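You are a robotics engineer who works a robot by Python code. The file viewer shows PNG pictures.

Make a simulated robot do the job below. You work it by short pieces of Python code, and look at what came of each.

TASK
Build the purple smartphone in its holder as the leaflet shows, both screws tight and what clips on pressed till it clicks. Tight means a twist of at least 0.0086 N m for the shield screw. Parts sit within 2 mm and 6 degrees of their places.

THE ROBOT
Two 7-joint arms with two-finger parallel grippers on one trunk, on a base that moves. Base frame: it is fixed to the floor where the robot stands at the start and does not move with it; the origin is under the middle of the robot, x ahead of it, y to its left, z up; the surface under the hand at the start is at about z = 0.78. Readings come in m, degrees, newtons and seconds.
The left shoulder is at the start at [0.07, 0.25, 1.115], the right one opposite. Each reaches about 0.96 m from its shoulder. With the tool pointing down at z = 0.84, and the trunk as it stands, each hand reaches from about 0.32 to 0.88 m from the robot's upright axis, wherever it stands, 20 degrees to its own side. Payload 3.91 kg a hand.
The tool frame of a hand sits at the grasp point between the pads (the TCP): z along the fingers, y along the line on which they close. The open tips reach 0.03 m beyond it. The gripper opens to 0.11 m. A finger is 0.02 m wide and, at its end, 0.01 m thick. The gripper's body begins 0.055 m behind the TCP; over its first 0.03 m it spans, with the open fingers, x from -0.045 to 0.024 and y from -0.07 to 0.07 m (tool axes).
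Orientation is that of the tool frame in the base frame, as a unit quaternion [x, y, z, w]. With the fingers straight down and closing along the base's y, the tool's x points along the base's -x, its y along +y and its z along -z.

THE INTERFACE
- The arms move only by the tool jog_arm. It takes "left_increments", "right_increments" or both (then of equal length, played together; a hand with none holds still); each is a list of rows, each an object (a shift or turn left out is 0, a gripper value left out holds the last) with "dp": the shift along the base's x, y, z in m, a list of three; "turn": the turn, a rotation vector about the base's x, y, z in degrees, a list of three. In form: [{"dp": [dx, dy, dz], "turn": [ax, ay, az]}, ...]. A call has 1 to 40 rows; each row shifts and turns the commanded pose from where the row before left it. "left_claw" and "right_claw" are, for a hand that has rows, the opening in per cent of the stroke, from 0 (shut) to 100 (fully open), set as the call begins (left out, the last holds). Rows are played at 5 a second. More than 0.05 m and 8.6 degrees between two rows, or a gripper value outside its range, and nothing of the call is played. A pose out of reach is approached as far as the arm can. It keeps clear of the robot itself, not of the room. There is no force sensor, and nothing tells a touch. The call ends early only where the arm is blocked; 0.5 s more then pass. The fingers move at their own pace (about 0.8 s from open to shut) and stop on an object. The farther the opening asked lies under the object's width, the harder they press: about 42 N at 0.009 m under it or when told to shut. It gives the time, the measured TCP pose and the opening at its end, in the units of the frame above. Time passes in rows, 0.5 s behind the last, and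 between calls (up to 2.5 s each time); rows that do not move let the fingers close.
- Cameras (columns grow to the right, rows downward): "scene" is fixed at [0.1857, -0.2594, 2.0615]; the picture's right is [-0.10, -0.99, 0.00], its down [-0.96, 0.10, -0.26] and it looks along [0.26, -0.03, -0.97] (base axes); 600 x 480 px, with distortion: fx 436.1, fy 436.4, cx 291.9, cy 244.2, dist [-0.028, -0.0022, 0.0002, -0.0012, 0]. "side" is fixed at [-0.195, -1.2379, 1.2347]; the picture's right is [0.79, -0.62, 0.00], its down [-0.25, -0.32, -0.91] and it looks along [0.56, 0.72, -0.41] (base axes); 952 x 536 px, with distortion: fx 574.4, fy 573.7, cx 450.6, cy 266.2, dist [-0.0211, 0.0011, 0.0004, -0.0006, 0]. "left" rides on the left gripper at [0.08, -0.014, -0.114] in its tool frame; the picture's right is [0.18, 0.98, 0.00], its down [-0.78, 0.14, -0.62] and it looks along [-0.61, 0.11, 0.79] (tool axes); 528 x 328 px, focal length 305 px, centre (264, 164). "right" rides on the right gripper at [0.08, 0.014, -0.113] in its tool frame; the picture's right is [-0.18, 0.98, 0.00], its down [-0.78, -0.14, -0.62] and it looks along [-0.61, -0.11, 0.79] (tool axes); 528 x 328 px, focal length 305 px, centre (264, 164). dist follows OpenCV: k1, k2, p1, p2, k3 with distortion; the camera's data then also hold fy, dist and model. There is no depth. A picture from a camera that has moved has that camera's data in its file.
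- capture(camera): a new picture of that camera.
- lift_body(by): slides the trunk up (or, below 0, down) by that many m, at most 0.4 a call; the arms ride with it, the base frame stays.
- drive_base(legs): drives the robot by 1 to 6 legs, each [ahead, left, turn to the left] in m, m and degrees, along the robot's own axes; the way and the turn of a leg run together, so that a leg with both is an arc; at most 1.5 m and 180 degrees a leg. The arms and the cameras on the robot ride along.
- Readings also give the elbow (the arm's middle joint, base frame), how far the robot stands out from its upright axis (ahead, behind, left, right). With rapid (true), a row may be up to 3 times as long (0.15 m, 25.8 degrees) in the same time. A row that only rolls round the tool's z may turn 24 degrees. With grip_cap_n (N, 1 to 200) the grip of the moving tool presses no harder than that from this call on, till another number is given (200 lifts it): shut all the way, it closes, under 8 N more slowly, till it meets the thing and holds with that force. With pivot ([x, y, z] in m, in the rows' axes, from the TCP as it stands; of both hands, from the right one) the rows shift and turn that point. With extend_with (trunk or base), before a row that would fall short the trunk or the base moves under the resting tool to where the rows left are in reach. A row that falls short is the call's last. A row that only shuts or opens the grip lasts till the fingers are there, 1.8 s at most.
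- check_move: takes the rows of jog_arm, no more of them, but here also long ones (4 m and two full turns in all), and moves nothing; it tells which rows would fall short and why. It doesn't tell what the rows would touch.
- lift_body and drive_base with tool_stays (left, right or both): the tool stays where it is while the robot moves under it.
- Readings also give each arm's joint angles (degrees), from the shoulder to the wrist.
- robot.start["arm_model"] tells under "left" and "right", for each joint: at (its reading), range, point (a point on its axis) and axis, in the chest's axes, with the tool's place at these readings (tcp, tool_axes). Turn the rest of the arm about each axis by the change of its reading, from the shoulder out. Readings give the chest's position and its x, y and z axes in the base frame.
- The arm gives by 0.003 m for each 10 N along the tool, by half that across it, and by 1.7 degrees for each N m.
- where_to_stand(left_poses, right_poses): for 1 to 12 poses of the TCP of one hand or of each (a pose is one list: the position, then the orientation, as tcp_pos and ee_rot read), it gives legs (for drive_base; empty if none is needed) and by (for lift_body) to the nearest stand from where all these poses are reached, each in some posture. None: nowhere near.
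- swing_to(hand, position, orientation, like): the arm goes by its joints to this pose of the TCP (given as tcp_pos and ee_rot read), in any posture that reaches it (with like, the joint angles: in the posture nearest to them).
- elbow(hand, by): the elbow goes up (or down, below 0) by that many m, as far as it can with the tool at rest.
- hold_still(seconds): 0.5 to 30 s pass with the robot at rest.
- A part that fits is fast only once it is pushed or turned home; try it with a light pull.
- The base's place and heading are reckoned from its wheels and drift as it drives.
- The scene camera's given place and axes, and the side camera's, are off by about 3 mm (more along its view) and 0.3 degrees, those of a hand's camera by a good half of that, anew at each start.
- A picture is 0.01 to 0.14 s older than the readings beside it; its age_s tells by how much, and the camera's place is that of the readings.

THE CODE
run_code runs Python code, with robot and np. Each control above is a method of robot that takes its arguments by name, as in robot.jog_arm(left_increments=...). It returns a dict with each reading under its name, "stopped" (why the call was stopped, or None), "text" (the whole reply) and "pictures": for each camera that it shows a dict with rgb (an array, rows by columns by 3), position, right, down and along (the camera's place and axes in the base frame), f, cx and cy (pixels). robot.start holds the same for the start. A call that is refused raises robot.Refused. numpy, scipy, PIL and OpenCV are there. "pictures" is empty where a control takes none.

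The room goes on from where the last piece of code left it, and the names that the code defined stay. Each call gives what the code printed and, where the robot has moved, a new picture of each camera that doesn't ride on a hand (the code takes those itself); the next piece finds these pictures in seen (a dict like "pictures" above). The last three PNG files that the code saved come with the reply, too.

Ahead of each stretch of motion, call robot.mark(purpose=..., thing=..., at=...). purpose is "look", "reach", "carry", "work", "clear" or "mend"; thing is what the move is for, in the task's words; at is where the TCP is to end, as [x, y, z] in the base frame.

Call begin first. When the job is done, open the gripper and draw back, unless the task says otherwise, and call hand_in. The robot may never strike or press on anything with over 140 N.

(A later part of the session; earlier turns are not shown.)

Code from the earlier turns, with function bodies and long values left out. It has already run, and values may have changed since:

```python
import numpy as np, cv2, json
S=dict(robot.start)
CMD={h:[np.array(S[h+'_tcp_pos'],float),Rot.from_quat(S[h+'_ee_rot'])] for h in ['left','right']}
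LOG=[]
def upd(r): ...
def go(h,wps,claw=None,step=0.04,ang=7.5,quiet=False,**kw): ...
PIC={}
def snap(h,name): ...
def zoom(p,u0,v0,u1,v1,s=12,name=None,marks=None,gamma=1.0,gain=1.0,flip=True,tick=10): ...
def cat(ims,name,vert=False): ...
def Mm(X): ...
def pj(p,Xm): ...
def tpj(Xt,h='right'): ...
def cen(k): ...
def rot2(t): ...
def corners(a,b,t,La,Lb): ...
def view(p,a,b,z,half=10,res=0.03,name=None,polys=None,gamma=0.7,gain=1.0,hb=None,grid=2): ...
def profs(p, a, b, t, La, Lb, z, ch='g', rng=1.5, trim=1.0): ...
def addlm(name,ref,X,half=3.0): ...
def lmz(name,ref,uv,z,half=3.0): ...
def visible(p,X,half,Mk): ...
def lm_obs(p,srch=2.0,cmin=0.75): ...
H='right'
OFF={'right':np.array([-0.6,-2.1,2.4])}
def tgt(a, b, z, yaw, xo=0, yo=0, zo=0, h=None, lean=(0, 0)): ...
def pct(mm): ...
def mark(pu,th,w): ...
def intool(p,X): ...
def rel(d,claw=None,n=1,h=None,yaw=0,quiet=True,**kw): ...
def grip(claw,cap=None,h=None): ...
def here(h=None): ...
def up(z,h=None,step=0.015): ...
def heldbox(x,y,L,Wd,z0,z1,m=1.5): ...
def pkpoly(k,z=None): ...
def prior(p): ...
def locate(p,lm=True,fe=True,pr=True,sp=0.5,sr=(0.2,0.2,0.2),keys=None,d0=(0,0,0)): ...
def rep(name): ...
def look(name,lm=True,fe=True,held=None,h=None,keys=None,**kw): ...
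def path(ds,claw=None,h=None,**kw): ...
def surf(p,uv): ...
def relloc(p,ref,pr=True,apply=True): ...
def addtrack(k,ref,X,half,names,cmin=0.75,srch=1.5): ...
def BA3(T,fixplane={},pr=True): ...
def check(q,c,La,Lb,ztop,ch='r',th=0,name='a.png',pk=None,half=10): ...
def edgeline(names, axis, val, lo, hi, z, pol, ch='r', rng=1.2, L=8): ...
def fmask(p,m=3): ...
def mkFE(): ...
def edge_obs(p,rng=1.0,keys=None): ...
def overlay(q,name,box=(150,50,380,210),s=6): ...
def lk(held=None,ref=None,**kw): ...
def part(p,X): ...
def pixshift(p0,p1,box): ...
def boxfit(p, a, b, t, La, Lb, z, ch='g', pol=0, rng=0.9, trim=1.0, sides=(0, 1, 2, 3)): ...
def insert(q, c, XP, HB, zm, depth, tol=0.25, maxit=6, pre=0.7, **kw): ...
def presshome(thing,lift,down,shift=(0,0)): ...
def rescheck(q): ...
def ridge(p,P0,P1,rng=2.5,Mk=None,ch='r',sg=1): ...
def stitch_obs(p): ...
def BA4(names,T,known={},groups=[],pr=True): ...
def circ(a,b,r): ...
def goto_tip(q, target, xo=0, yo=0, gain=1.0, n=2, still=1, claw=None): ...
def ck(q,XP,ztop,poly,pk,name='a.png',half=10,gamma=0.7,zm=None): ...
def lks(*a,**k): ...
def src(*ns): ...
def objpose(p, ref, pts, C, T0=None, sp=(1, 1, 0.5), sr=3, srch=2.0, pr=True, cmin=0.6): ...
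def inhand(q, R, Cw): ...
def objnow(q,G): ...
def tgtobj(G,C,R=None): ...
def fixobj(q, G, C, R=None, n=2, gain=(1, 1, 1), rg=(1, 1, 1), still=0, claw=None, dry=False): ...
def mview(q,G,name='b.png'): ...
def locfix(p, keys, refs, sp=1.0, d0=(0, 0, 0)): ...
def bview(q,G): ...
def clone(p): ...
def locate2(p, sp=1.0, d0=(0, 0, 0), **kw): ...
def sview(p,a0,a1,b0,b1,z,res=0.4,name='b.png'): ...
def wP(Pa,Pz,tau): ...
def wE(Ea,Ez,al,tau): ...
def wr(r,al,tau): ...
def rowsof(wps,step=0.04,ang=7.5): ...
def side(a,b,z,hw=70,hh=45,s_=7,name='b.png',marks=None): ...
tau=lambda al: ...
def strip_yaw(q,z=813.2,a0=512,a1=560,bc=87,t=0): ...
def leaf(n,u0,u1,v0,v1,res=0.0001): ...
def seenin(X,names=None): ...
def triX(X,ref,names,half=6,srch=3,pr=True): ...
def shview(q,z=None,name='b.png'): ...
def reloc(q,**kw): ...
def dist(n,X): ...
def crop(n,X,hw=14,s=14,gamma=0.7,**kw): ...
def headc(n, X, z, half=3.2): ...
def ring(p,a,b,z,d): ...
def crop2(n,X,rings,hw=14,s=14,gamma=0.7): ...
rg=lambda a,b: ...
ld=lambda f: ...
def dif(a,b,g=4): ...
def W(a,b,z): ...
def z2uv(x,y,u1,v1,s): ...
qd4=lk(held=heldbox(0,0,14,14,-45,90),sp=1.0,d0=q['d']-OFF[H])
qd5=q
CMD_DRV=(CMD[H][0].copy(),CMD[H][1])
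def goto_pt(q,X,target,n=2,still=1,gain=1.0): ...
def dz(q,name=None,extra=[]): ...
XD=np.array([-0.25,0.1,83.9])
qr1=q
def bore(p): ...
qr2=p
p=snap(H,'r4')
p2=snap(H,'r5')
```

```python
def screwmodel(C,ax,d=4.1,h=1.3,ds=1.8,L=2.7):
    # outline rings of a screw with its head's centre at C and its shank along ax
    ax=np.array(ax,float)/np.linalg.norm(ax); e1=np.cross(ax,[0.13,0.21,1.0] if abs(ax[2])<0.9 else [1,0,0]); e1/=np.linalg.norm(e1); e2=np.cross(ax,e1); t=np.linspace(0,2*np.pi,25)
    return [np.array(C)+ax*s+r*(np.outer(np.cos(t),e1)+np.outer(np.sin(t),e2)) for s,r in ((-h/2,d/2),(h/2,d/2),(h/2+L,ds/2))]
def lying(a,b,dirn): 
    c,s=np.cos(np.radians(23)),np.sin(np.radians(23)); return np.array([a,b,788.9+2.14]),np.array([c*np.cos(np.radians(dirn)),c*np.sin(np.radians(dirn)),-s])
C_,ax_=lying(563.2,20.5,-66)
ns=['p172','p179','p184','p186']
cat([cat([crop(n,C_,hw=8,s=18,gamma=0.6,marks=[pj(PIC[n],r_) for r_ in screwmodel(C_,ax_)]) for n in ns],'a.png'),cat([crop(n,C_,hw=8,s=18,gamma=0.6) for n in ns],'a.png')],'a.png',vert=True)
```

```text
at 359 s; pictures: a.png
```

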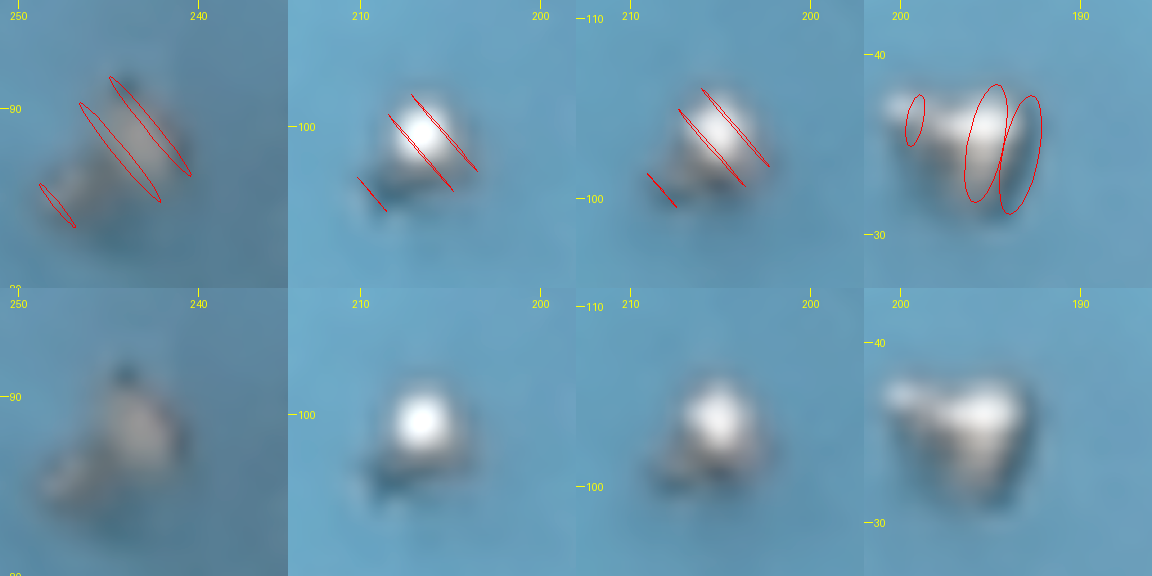

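```python
OFF[H]=np.array([0.0,0.3,1.3])
mark('clear','screwdriver',tgt(734,-104,928,-180))
go(H,[up(928,step=0.025)])
OFF[H]=np.array([2.2,-1.0,1.2])
w=tgt(563.2,20.4,797,-66,5,0)
mark('mend','shield screw',tgt(563.2,20.4,789.4,-66,5,0))
go(H,[tgt(690,-70,925,-160),tgt(585,0,850,-85),tgt(563.5,19,822,-66,5,0),w+(0.012,)],claw=pct(8.5),ang=8.5)
q=lks(held=None); print([k for k,*_ in q['lo']],S['right_finger_gap'])
zoom(q,0,0,528,240,2,'a.png',tick=50)
crop(q,C_+[0,0,3],hw=28,s=15,gamma=0.6,marks=[pj(q,r_) for r_ in screwmodel(C_,ax_)]).save('b.png'); print(intool(q,C_))
```

```text
right t 359.9 pos [ 0.6903 -0.2769  0.9582] err mm [ 1.6 -0.2  1.5] rot err [ 0.27  0.31 -0.21] gap 0.0236 stopped None
right t 364.0 pos [ 0.5519 -0.1167  0.8276] err mm [1.1 1.3 1.8] rot err [-0.35  0.29 -0.3 ] gap 0.0075 stopped None
  p188 tip [563.28  15.42 798.12] yaw,lean [-66.19   0.02  -0.24] slack [-1.95 -0.41  1.12] lm 11 edges 30 res 0.25
['kvib', 'kvib_9', 'kb3b_9', 'kb4_9', 'lensS', 'earp', 'fcam', 'shb1', 'shb2', 'shb3', 'shb4'] 0.0075
[ 4.71    1.9871 37.0604]
at 364 s; pictures: scene, side, a.png, b.png
```

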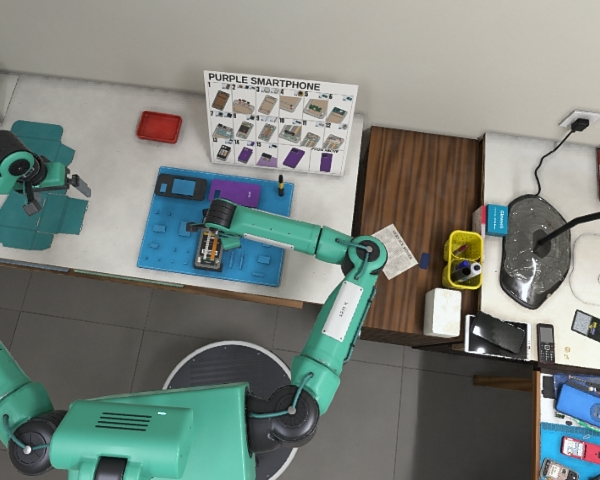

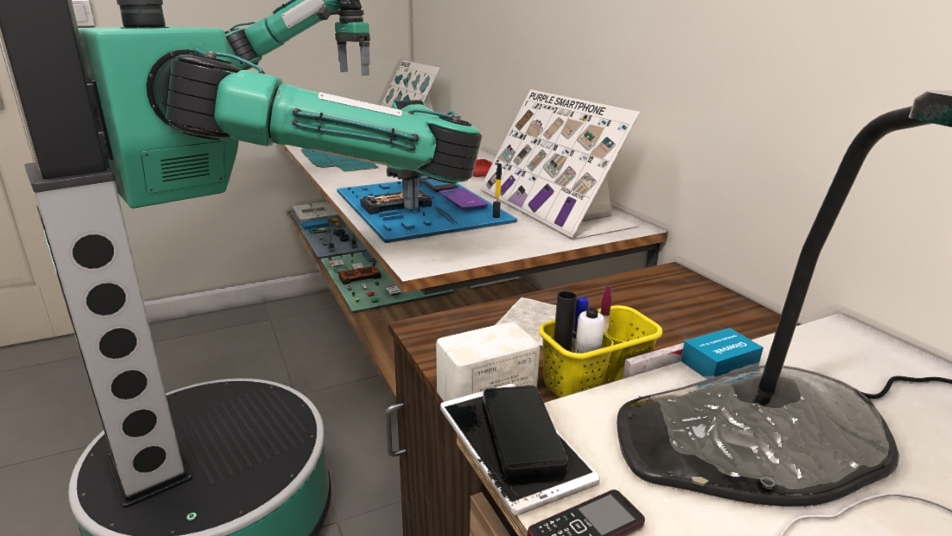

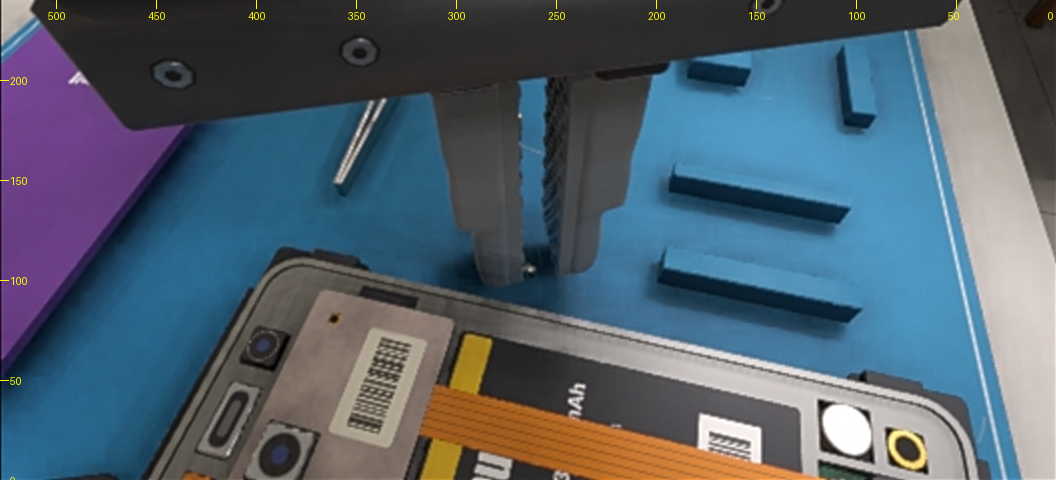

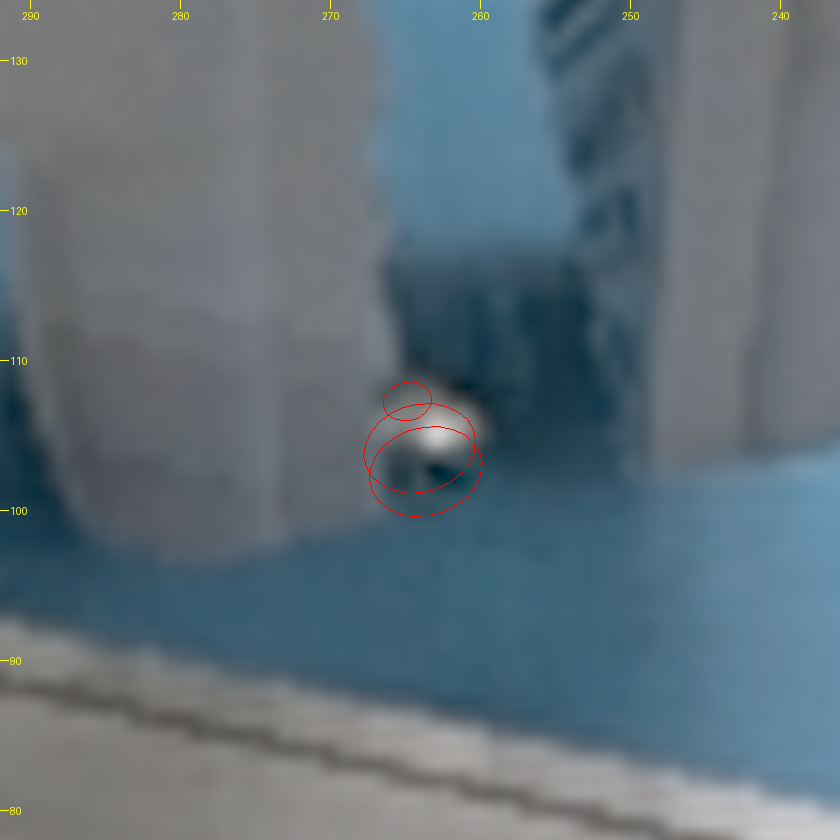

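```python
C_=C_+[-0.1,-0.35,0]
goto_tip(q,[C_[0],C_[1],794.2],5,0,n=2)
q=lks(held=None,d0=q['d']-OFF[H]); print(S['right_finger_gap'])
cat([crop(q,C_,hw=16,s=16,gamma=0.5,marks=[pj(q,r_) for r_ in screwmodel(C_,ax_)]),crop(q,C_,hw=16,s=16,gamma=0.5)],'b.png'); print(intool(q,C_))
```

```text
p189 tip [564.67  16.53 794.04] yaw,lean [-66.22  -0.1   -0.39] slack [-2.4   0.54  0.94] lm 13 edges 28 res 0.31
0.0075
[ 3.9671  0.0345 32.981 ]
at 366 s; pictures: scene, side, b.png
```

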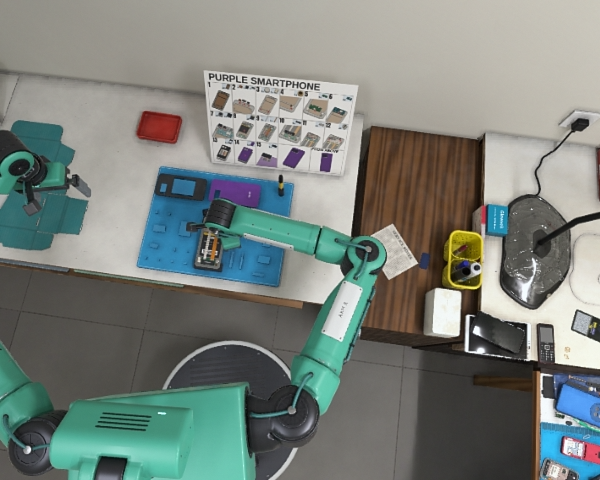

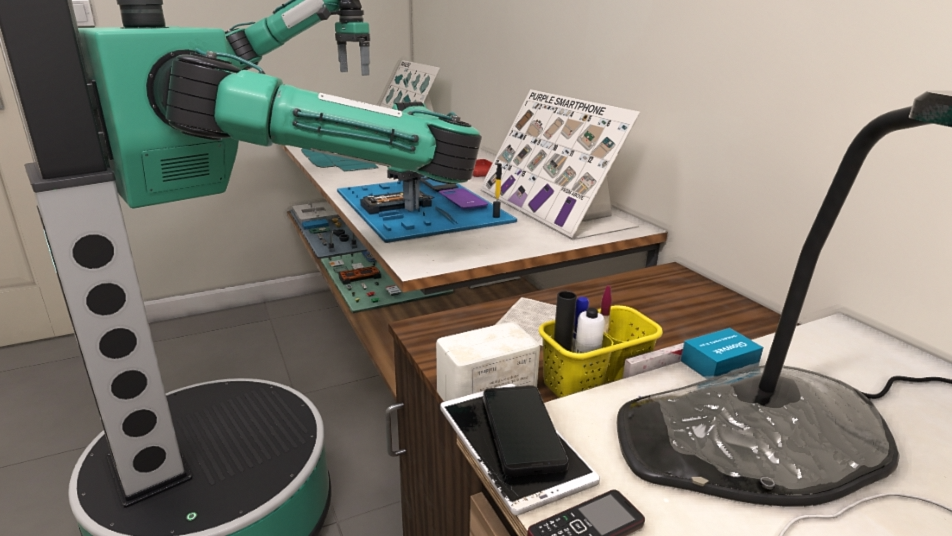

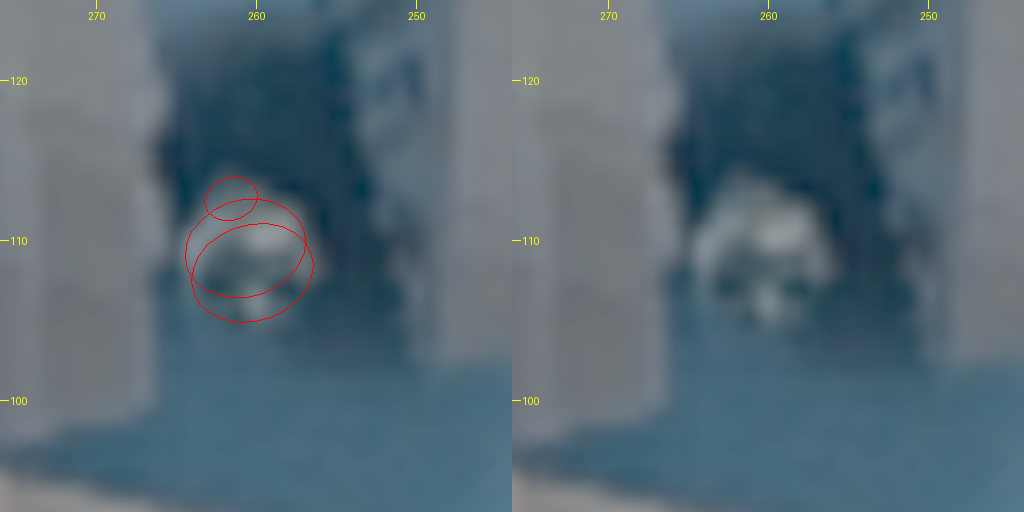

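```python
C_=C_+[-0.15,-0.1,0.1]
path([(0.15,-0.3,-1.6),(0.1,-0.2,-1.5),(0,0,-1.5),(0,0,0)])
q=lks(held=None,d0=q['d']-OFF[H]); print(S['right_finger_gap']); qa=q
def scrv(q,C,ax,hw=16,s=16,g=0.5): return cat([crop(q,C,hw=hw,s=s,gamma=g,marks=[pj(q,r_) for r_ in screwmodel(C,ax,4.4,1.4)]),crop(q,C,hw=hw,s=s,gamma=g)],'b.png')
scrv(q,C_,ax_); print(intool(q,C_))
```

```text
p190 tip [565.26  15.81 789.46] yaw,lean [-66.23  -0.1   -0.29] slack [-2.06  0.32  0.96] lm 13 edges 27 res 0.25
0.0075
[ 4.8003 -0.4109 28.3035]
at 367 s; pictures: scene, side, b.png
```

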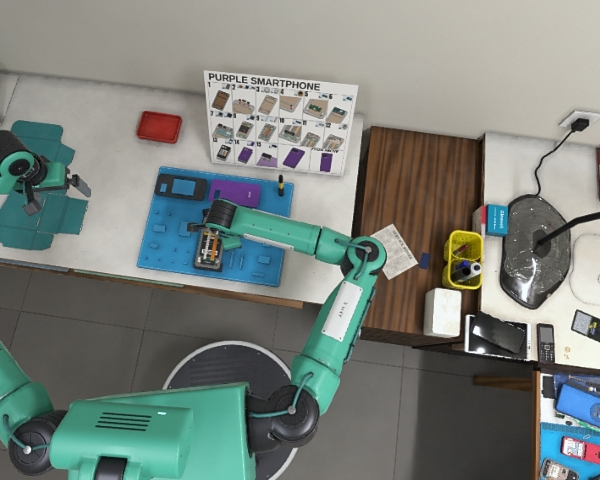

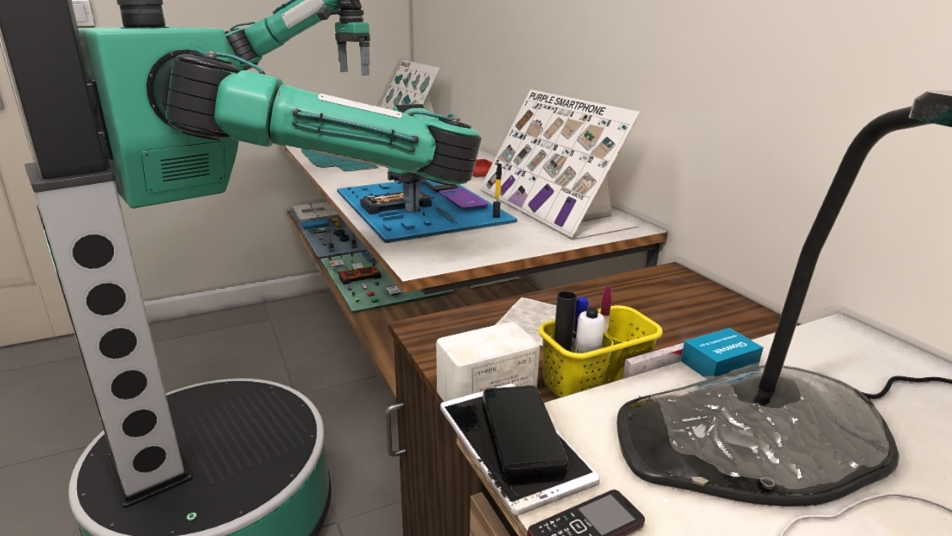

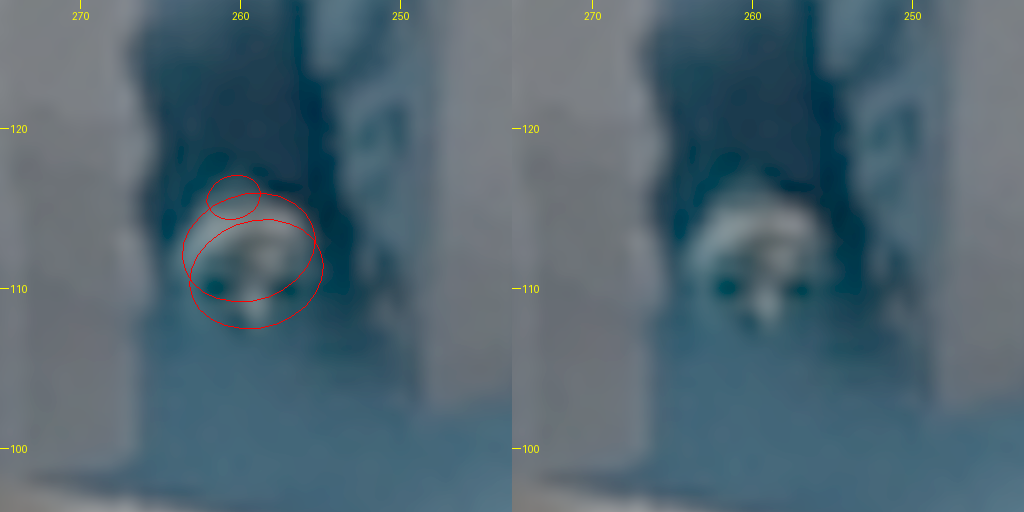

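```python
grip(3.5,2)
q=lk(held=None,d0=q['d']-OFF[H])
cat([zoom(p,244,94,276,128,16,gamma=0.45) for p in (qa,q)],'b.png')
```

```text
gap 0.004 t 367.8
  p191 tip [564.96  15.85 789.65] yaw,lean [-66.18  -0.14  -0.33] slack [-2.36  0.36  1.15] lm 13 edges 27 res 0.23
at 368 s; pictures: scene, side, b.png
```

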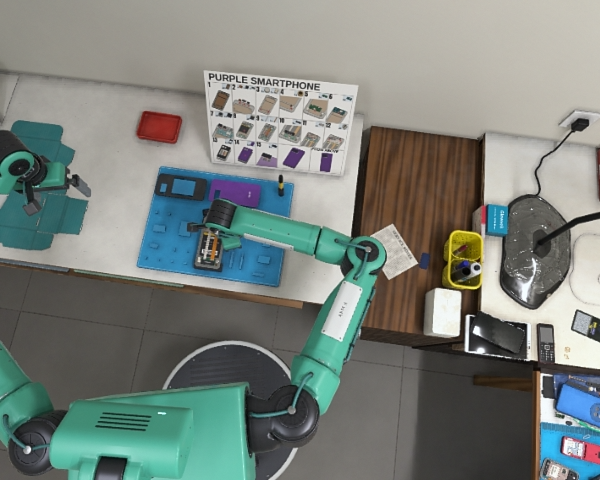

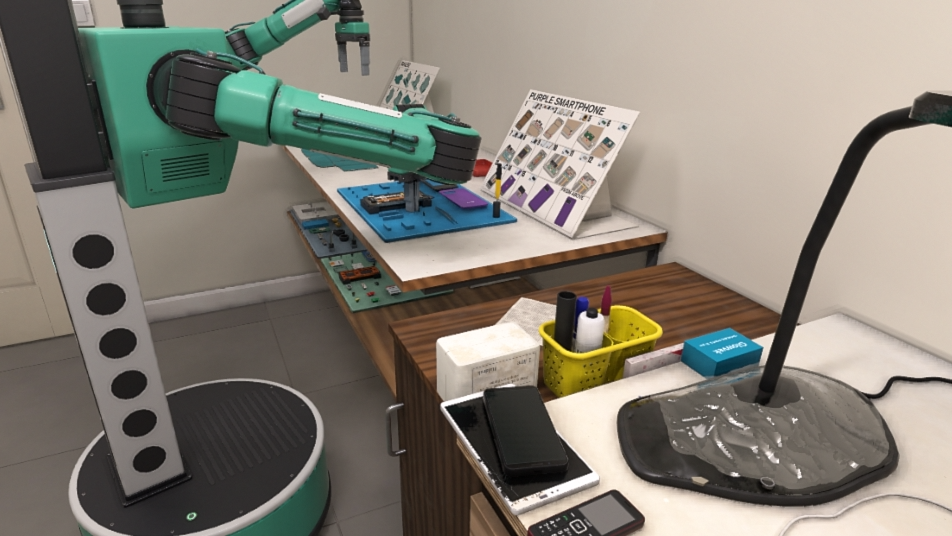

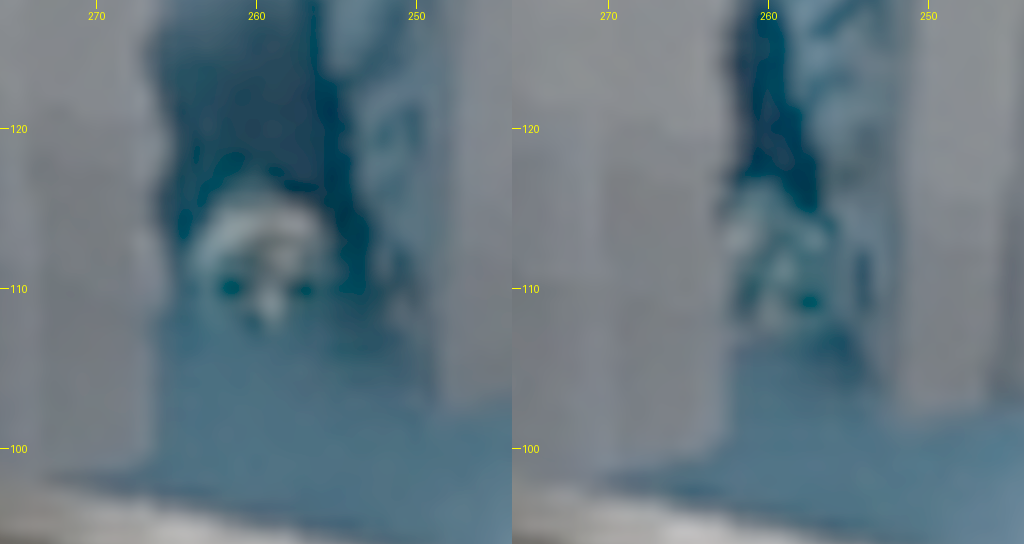

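```python
qb_=q
path([(0,0,1.5),(0,0,2.0),(0,0,2.5),(0,0,0)])
q=lks(held=None,d0=q['d']-OFF[H]); print(S['right_finger_gap'])
cat([zoom(p,244,90,276,128,16,gamma=0.45) for p in (qb_,q)],'b.png')
```

```text
p192 tip [565.44  15.65 795.86] yaw,lean [-66.16  -0.06  -0.26] slack [-1.88  0.16  1.36] lm 11 edges 30 res 0.25
0.004
at 369 s; pictures: scene, side, b.png
```

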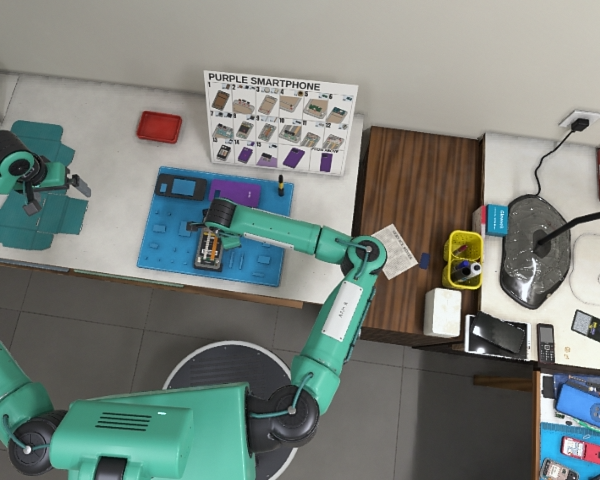

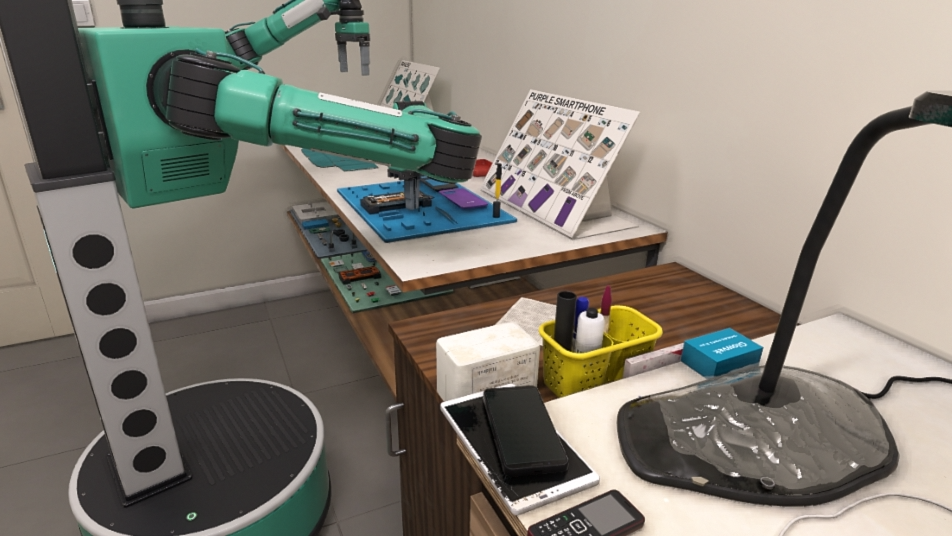

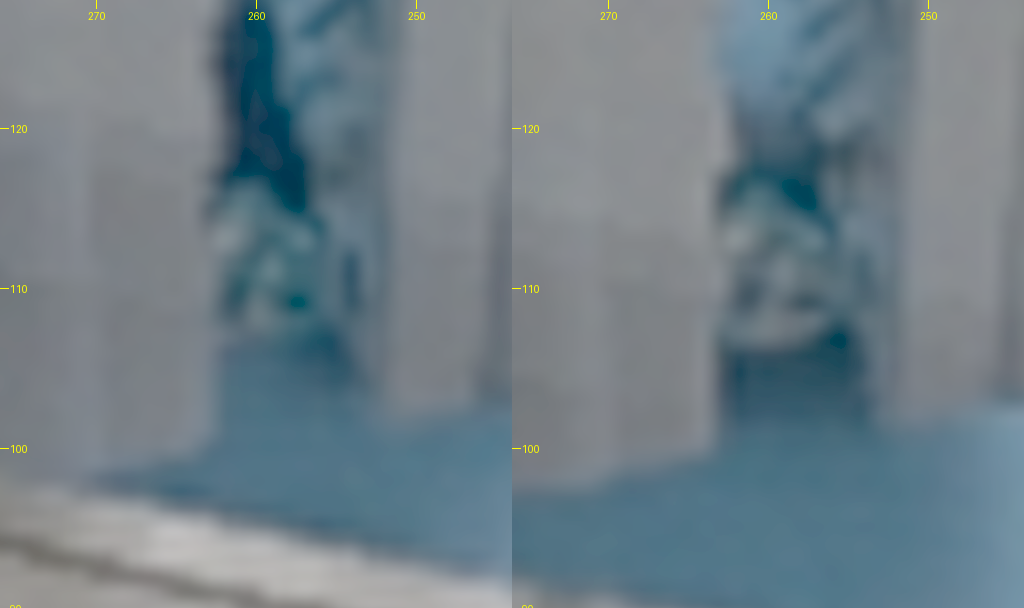

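```python
q192=q
XT=triX((579.1,5.83,798.2),'p172',['p179','p180','p183','p184','p186'],half=1.8,srch=1.0)
ns=['p172','p183','p186']
cat([crop2(n,(579.1,5.83,795),[(579.1,5.83,798.2,3.3),(579.1,5.83,798.2,1.9),(579.1,5.83,788.9,3.3)],hw=10,s=18,gamma=0.5) for n in ns],'a.png')
def screw_tool(C,th,**kw):
    ax=np.array([-np.cos(np.radians(th)),0,np.sin(np.radians(th))]); return [tpj(r_,H) for r_ in screwmodel(C,ax,4.3,1.4,**kw)]
def stv(p,C,th,extra=[]): return cat([zoom(p,248,98,272,124,20,gamma=0.45,marks=screw_tool(C,th)+extra),zoom(p,248,98,272,124,20,gamma=0.45)],'b.png')
stv(q,(5.2,0,28.4),26)
```

```text
[579.01   5.87 797.86] [('p179', 0.93), ('p180', 0.91), ('p183', 0.91), ('p184', 0.92), ('p186', 0.74)] [0.03, 0.02, 0.01, 0.03, 0.05, 0.05]
at 369 s; pictures: a.png, b.png
```

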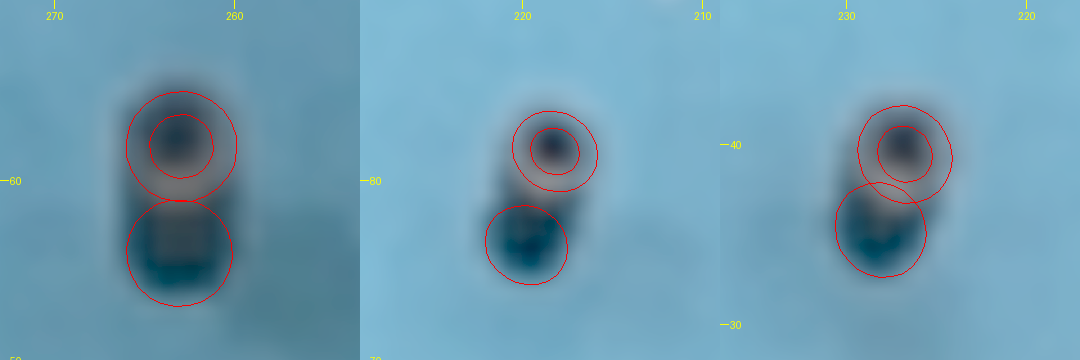

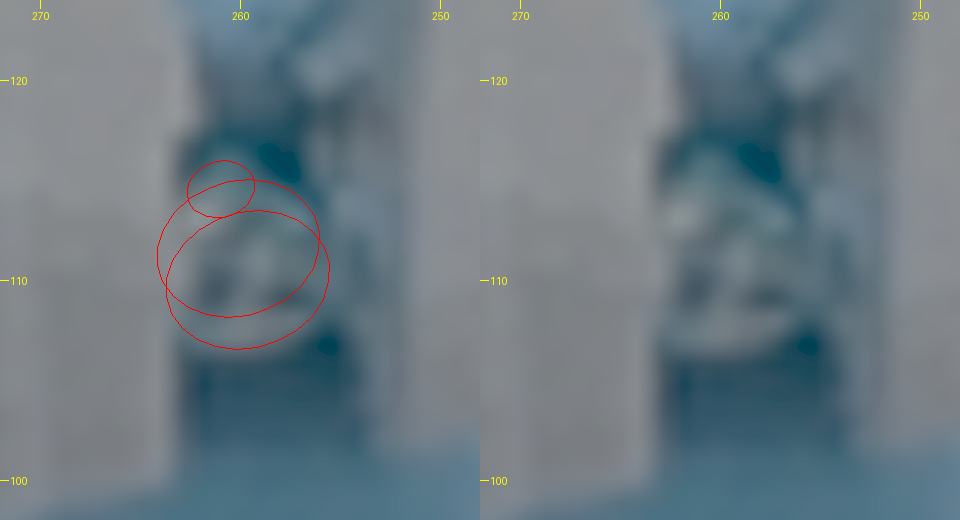

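```python
TA=np.array([579.0,5.8,798.15])
OFF[H]=q['d'].copy()
w=tgt(TA[0],TA[1],800.2,-66,-2.5,0)
mark('mend','shield screw',w)
go(H,[tgt(563.5,19.5,801.5,-66,5,0)+(0.004,),tgt(TA[0]-2,TA[1]+2,801.5,-66,-2.5,0)+(0.005,),w+(0.002,)])
q=lks(held=None); print(S['right_finger_gap'],intool(q,TA))
def stv(p,C,th,extra=[]): return cat([zoom(p,246,98,274,134,16,gamma=0.45,marks=screw_tool(C,th)+extra),zoom(p,246,98,274,134,16,gamma=0.45)],'b.png')
tube=lambda p:[ring(p,TA[0],TA[1],TA[2],3.3),ring(p,TA[0],TA[1],788.9,3.3)]
stv(q,(5.2,0,28.4),24,tube(q))
```

```text
right t 371.0 pos [ 0.5635 -0.1277  0.8285] err mm [0.4 1.4 0.9] rot err [-0.37  0.46 -0.3 ] gap 0.004 stopped None
  p193 tip [578.12   8.15 799.91] yaw,lean [-66.14  -0.    -0.09] slack [ 0.14  0.06 -0.29] lm 3 edges 28 res 0.11
0.004 [-2.4983 -0.1429 31.7675]
at 372 s; pictures: scene, side, b.png
```

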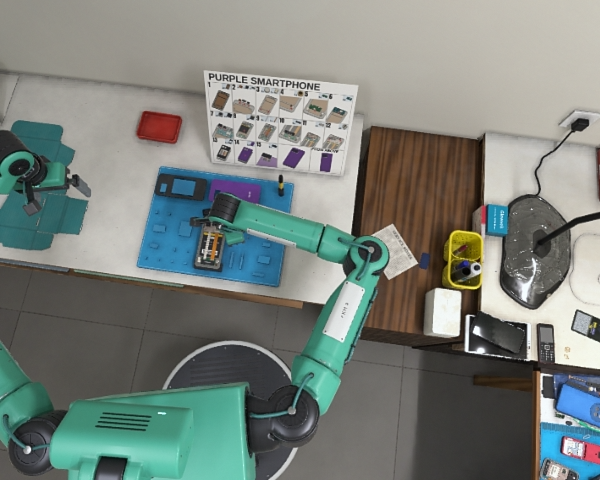

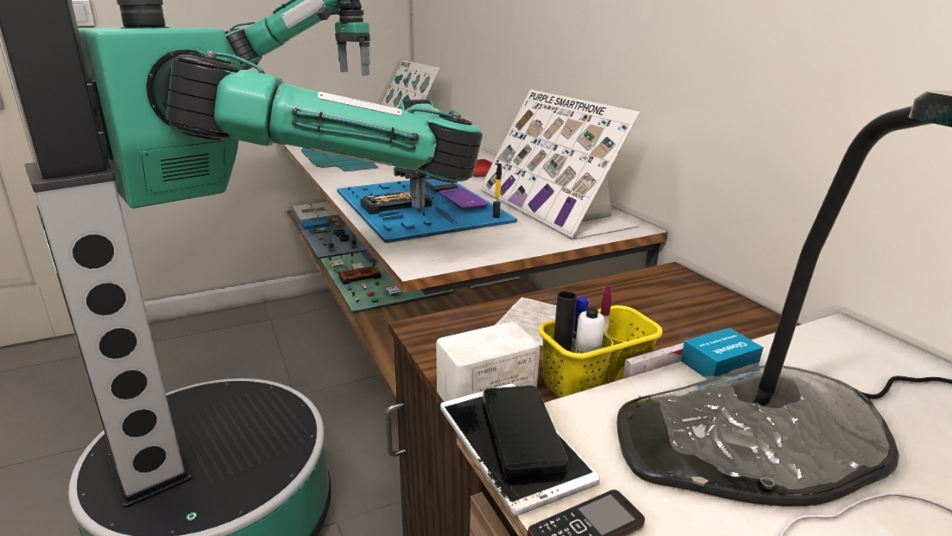

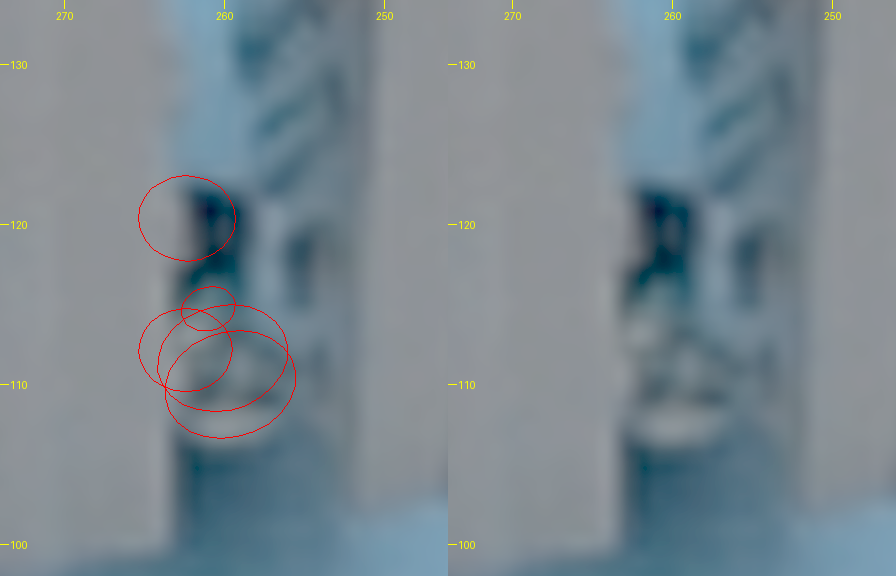

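```python
print([k for k,*_ in q['lo']],[k for k,*_ in q192['lo']])
pc=relloc(q,q192,apply=False); print(intool(pc,TA))
zoom(q,0,0,528,240,2,'a.png',tick=50)
ims=[zoom(p,252,112,268,128,24,gamma=0.45) for p in (q192,q)]; cat(ims,'b.png')
```

```text
['fcam', 'shb2', 'shb4'] ['kvib', 'kvib_9', 'kb3b_9', 'kb4_9', 'lensS', 'earp', 'fcam', 'shb1', 'shb2', 'shb3', 'shb4']
 rel: n 99 med 3.42 tip [578.29   7.9  799.86] lean [-66.32  -0.16  -0.31] moved [12.85 -7.75  4.  ] slack [ 0.31 -0.18 -0.34]
[-2.2059 -0.185  31.7223]
at 372 s; pictures: a.png, b.png
```

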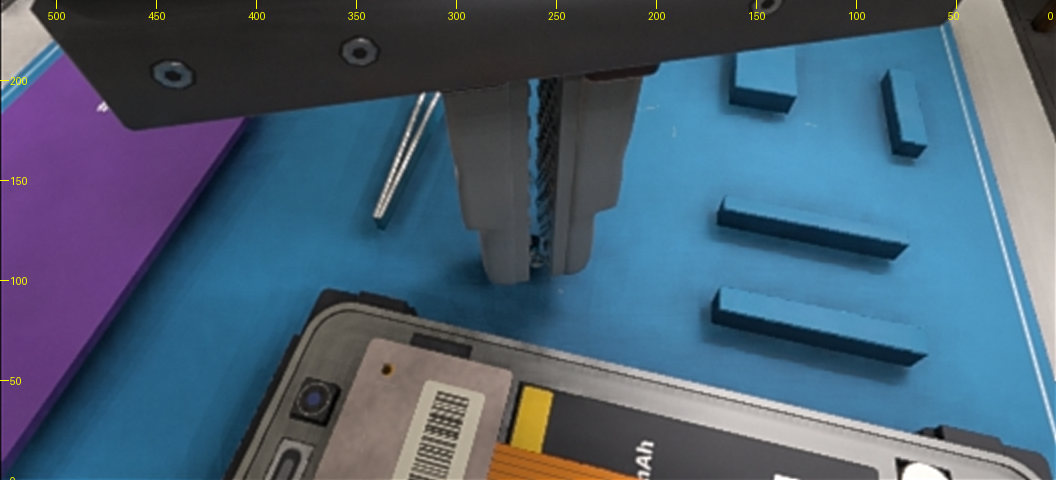

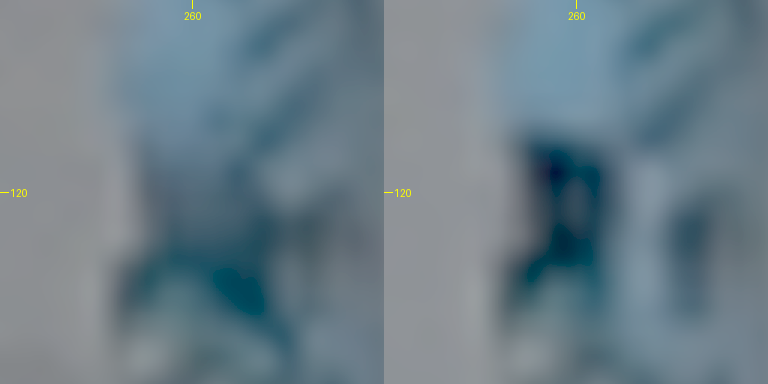

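```python
def tpath(ds,**kw):
    # steps along the tool's x, y (level) and up
    R=CMD[H][1]; ex=Mm(R.apply([1,0,0]))/1000; ey=Mm(R.apply([0,1,0]))/1000; ex[2]=0; ey[2]=0; ex/=np.linalg.norm(ex); ey/=np.linalg.norm(ey)
    return path([tuple(ex*d[0]+ey*d[1]+[0,0,d[2]]) for d in ds],**kw)
tpath([(0,-0.1,-1.4),(0,-0.05,-1.3),(0,0,-1.3),(0,0,0)])
q193=q; q=lks(held=None,d0=q['d']-OFF[H]); print(S['right_finger_gap'],intool(q,TA))
stv(q,(5.2,0,28.4),24,tube(q))
```

```text
p194 tip [578.38   7.66 796.67] yaw,lean [-66.13   0.05   0.01] slack [ 0.53 -0.37  0.47] lm 3 edges 28 res 0.15
0.004 [-1.9499 -0.1816 28.5229]
at 373 s; pictures: scene, side, b.png
```

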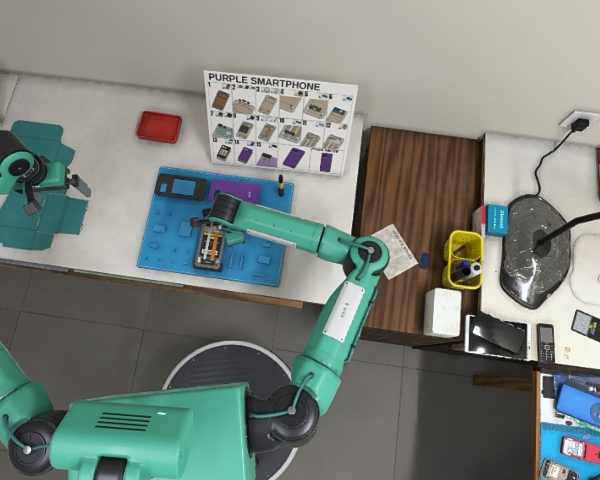

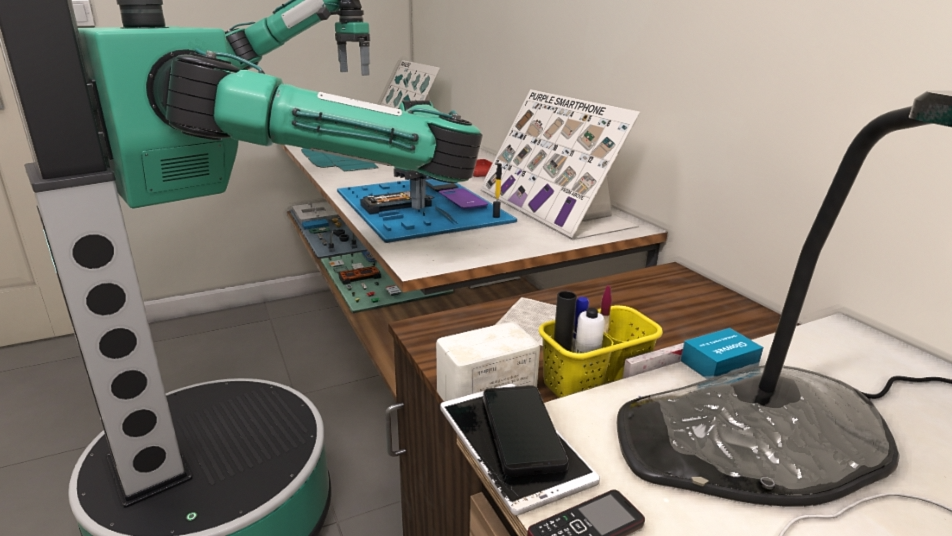

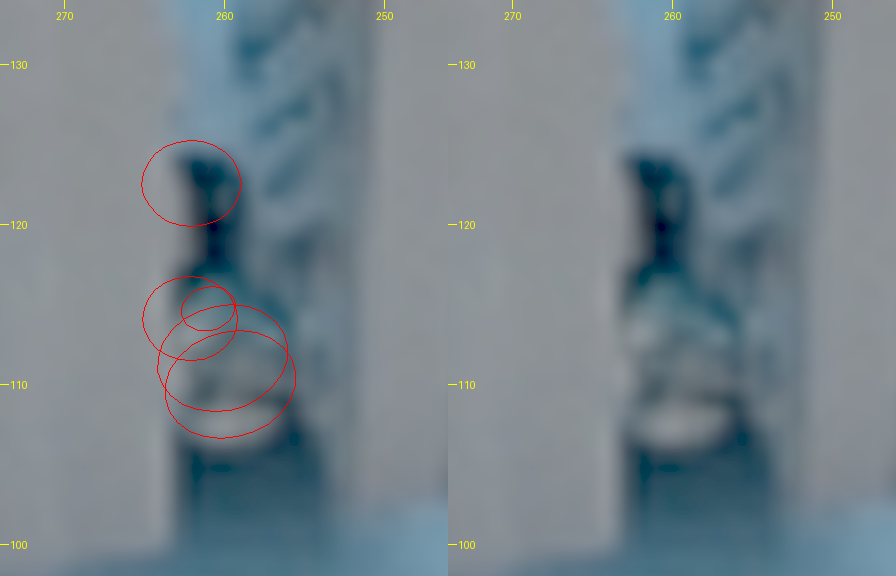

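```python
q194=q
tpath([(-0.5,0,-0.5),(-0.6,0,-0.4),(-0.6,0,0),(-0.5,0,0),(0,0,0)])
q=lks(held=None,d0=q['d']-OFF[H]); print(S['right_finger_gap'],intool(q,TA)); pc=relloc(q,q194,apply=False); print(intool(pc,TA))
stv(q,(5.2,0,28.4),24,tube(q))
```

```text
p195 tip [579.28   6.53 796.09] yaw,lean [-66.09   0.08  -0.01] slack [0.54 0.52 0.79] lm 3 edges 28 res 0.13
0.004 [-0.5556 -0.5513 27.9369]
 rel: n 99 med 1.2 tip [578.97   6.76 796.67] lean [-66.12  -0.02   0.04] moved [ 0.59 -0.9  -0.01] slack [-0.3   1.11  0.89]
[-0.8844 -0.3618 28.5161]
at 375 s; pictures: scene, side, b.png
```

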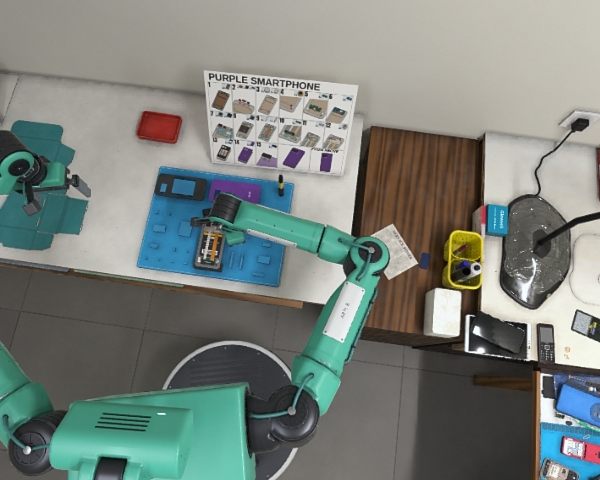

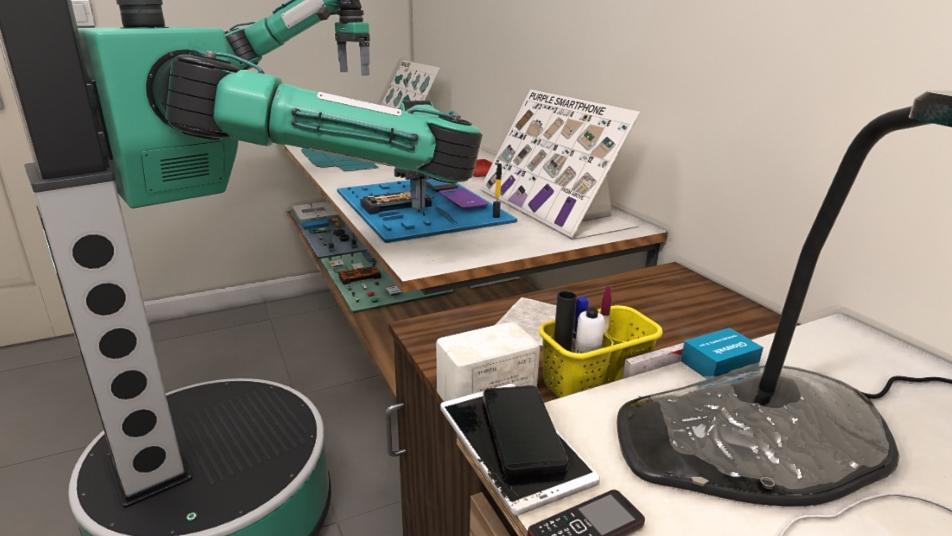

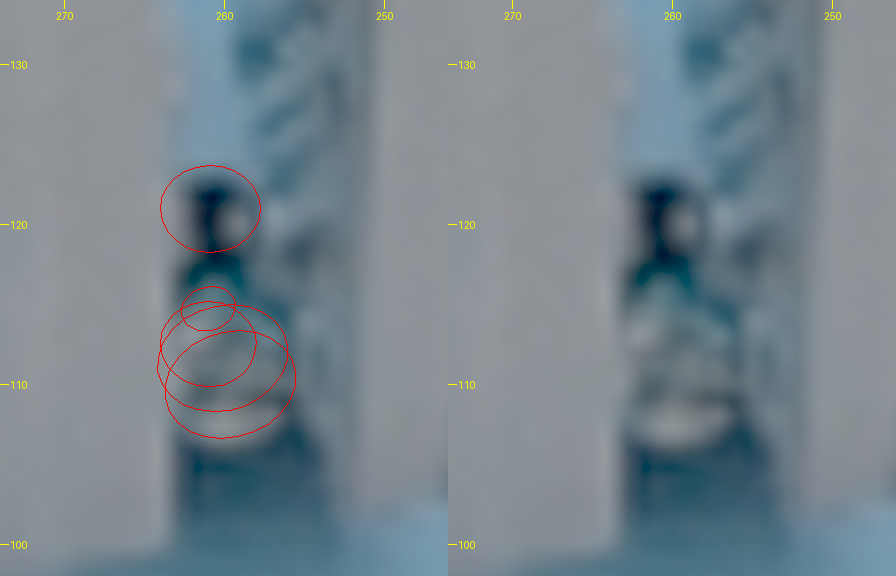

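```python
q195=q
tpath([(-0.45,-0.15,-0.35),(-0.45,-0.15,-0.3),(0,0,0)])
q=lks(held=None,d0=q['d']-OFF[H]); print(S['right_finger_gap'],intool(q,TA)); pc=relloc(q,q195,apply=False); print(intool(pc,TA))
print(pixshift(q195,q,(256,105,263,116)))
stv(q,(5.2,0,28.4),24,tube(q))
```

```text
p196 tip [579.36   6.21 795.94] yaw,lean [-66.1    0.11  -0.  ] slack [0.53 1.14 1.29] lm 3 edges 28 res 0.14
0.004 [-0.2316 -0.4969 27.7891]
 rel: n 112 med 1.04 tip [579.27   6.3  796.04] lean [-66.09   0.14   0.12] moved [-0.01 -0.23 -0.05] slack [-0.1   0.71  0.6 ]
[-0.346  -0.4424 27.8892]
(np.float64(0.0), np.float64(0.0), 0.98)
at 376 s; pictures: scene, side, b.png
```

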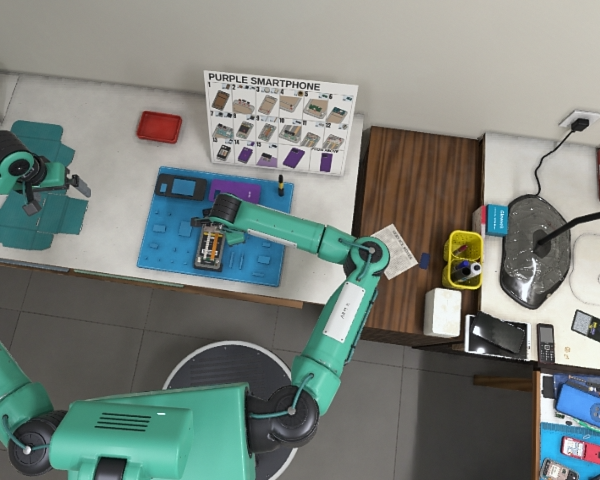

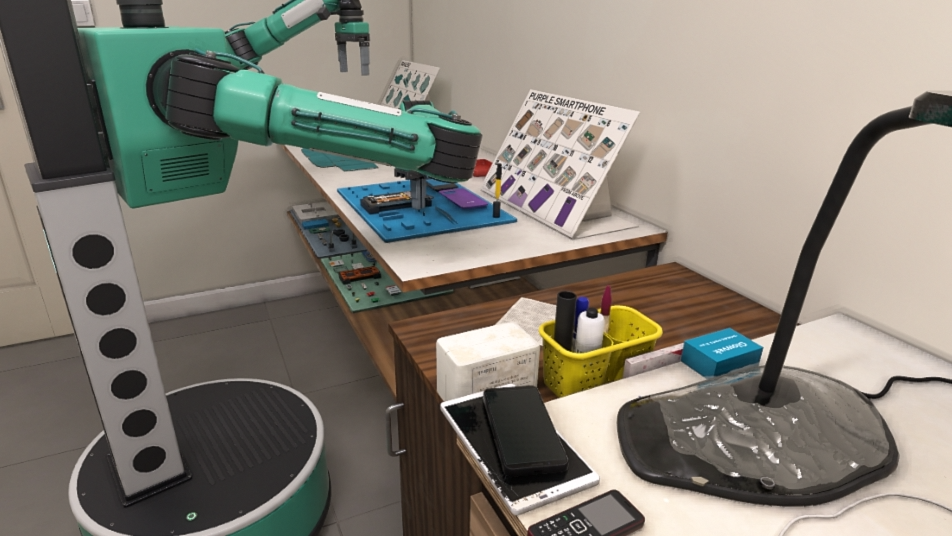

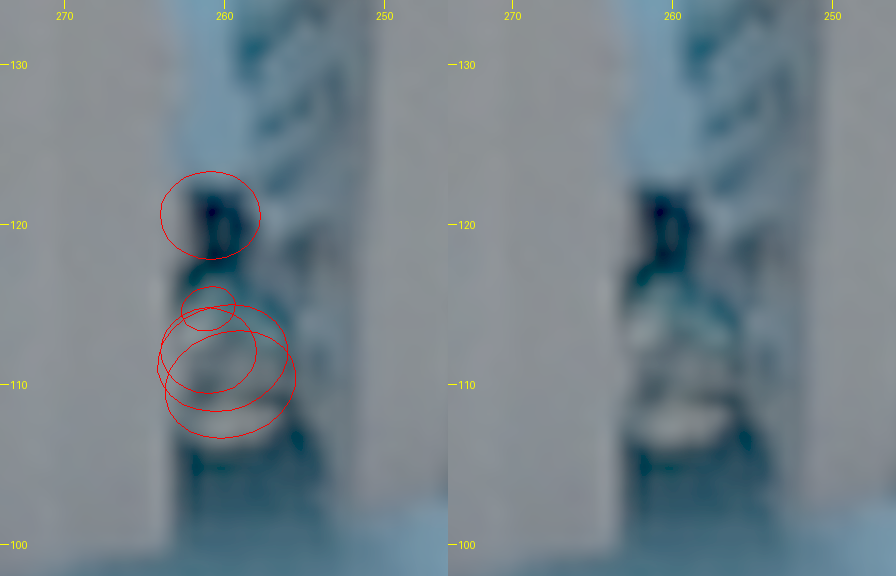

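```python
q196=q
tpath([(0,0,0.8),(0,0,0.7),(-0.1,0,0.6),(-0.2,0,0.6),(0,0,0)])
q=lks(held=None,d0=q['d']-OFF[H]-[0,0,1]); print(S['right_finger_gap'],intool(q,TA)); pc=relloc(q,q196,apply=False); print(intool(pc,TA))
print(pixshift(q196,q,(256,105,263,116)))
stv(q,(5.2,0,28.4),24,tube(q))
```

```text
p197 tip [578.92   4.64 797.3 ] yaw,lean [-66.15   0.    -0.07] slack [-0.03 -0.16 -0.05] lm 3 edges 27 res 0.16
0.0041 [ 1.03    0.5401 29.1495]
 rel: n 106 med 1.31 tip [579.76   3.98 795.53] lean [-66.15   0.01  -0.1 ] moved [ 0.4  -2.23 -0.41] slack [ 0.28 -1.96 -3.11]
[ 1.9661  0.0352 27.3723]
(np.float64(-2.25), np.float64(-2.125), 0.5)
at 377 s; pictures: scene, side, b.png
```

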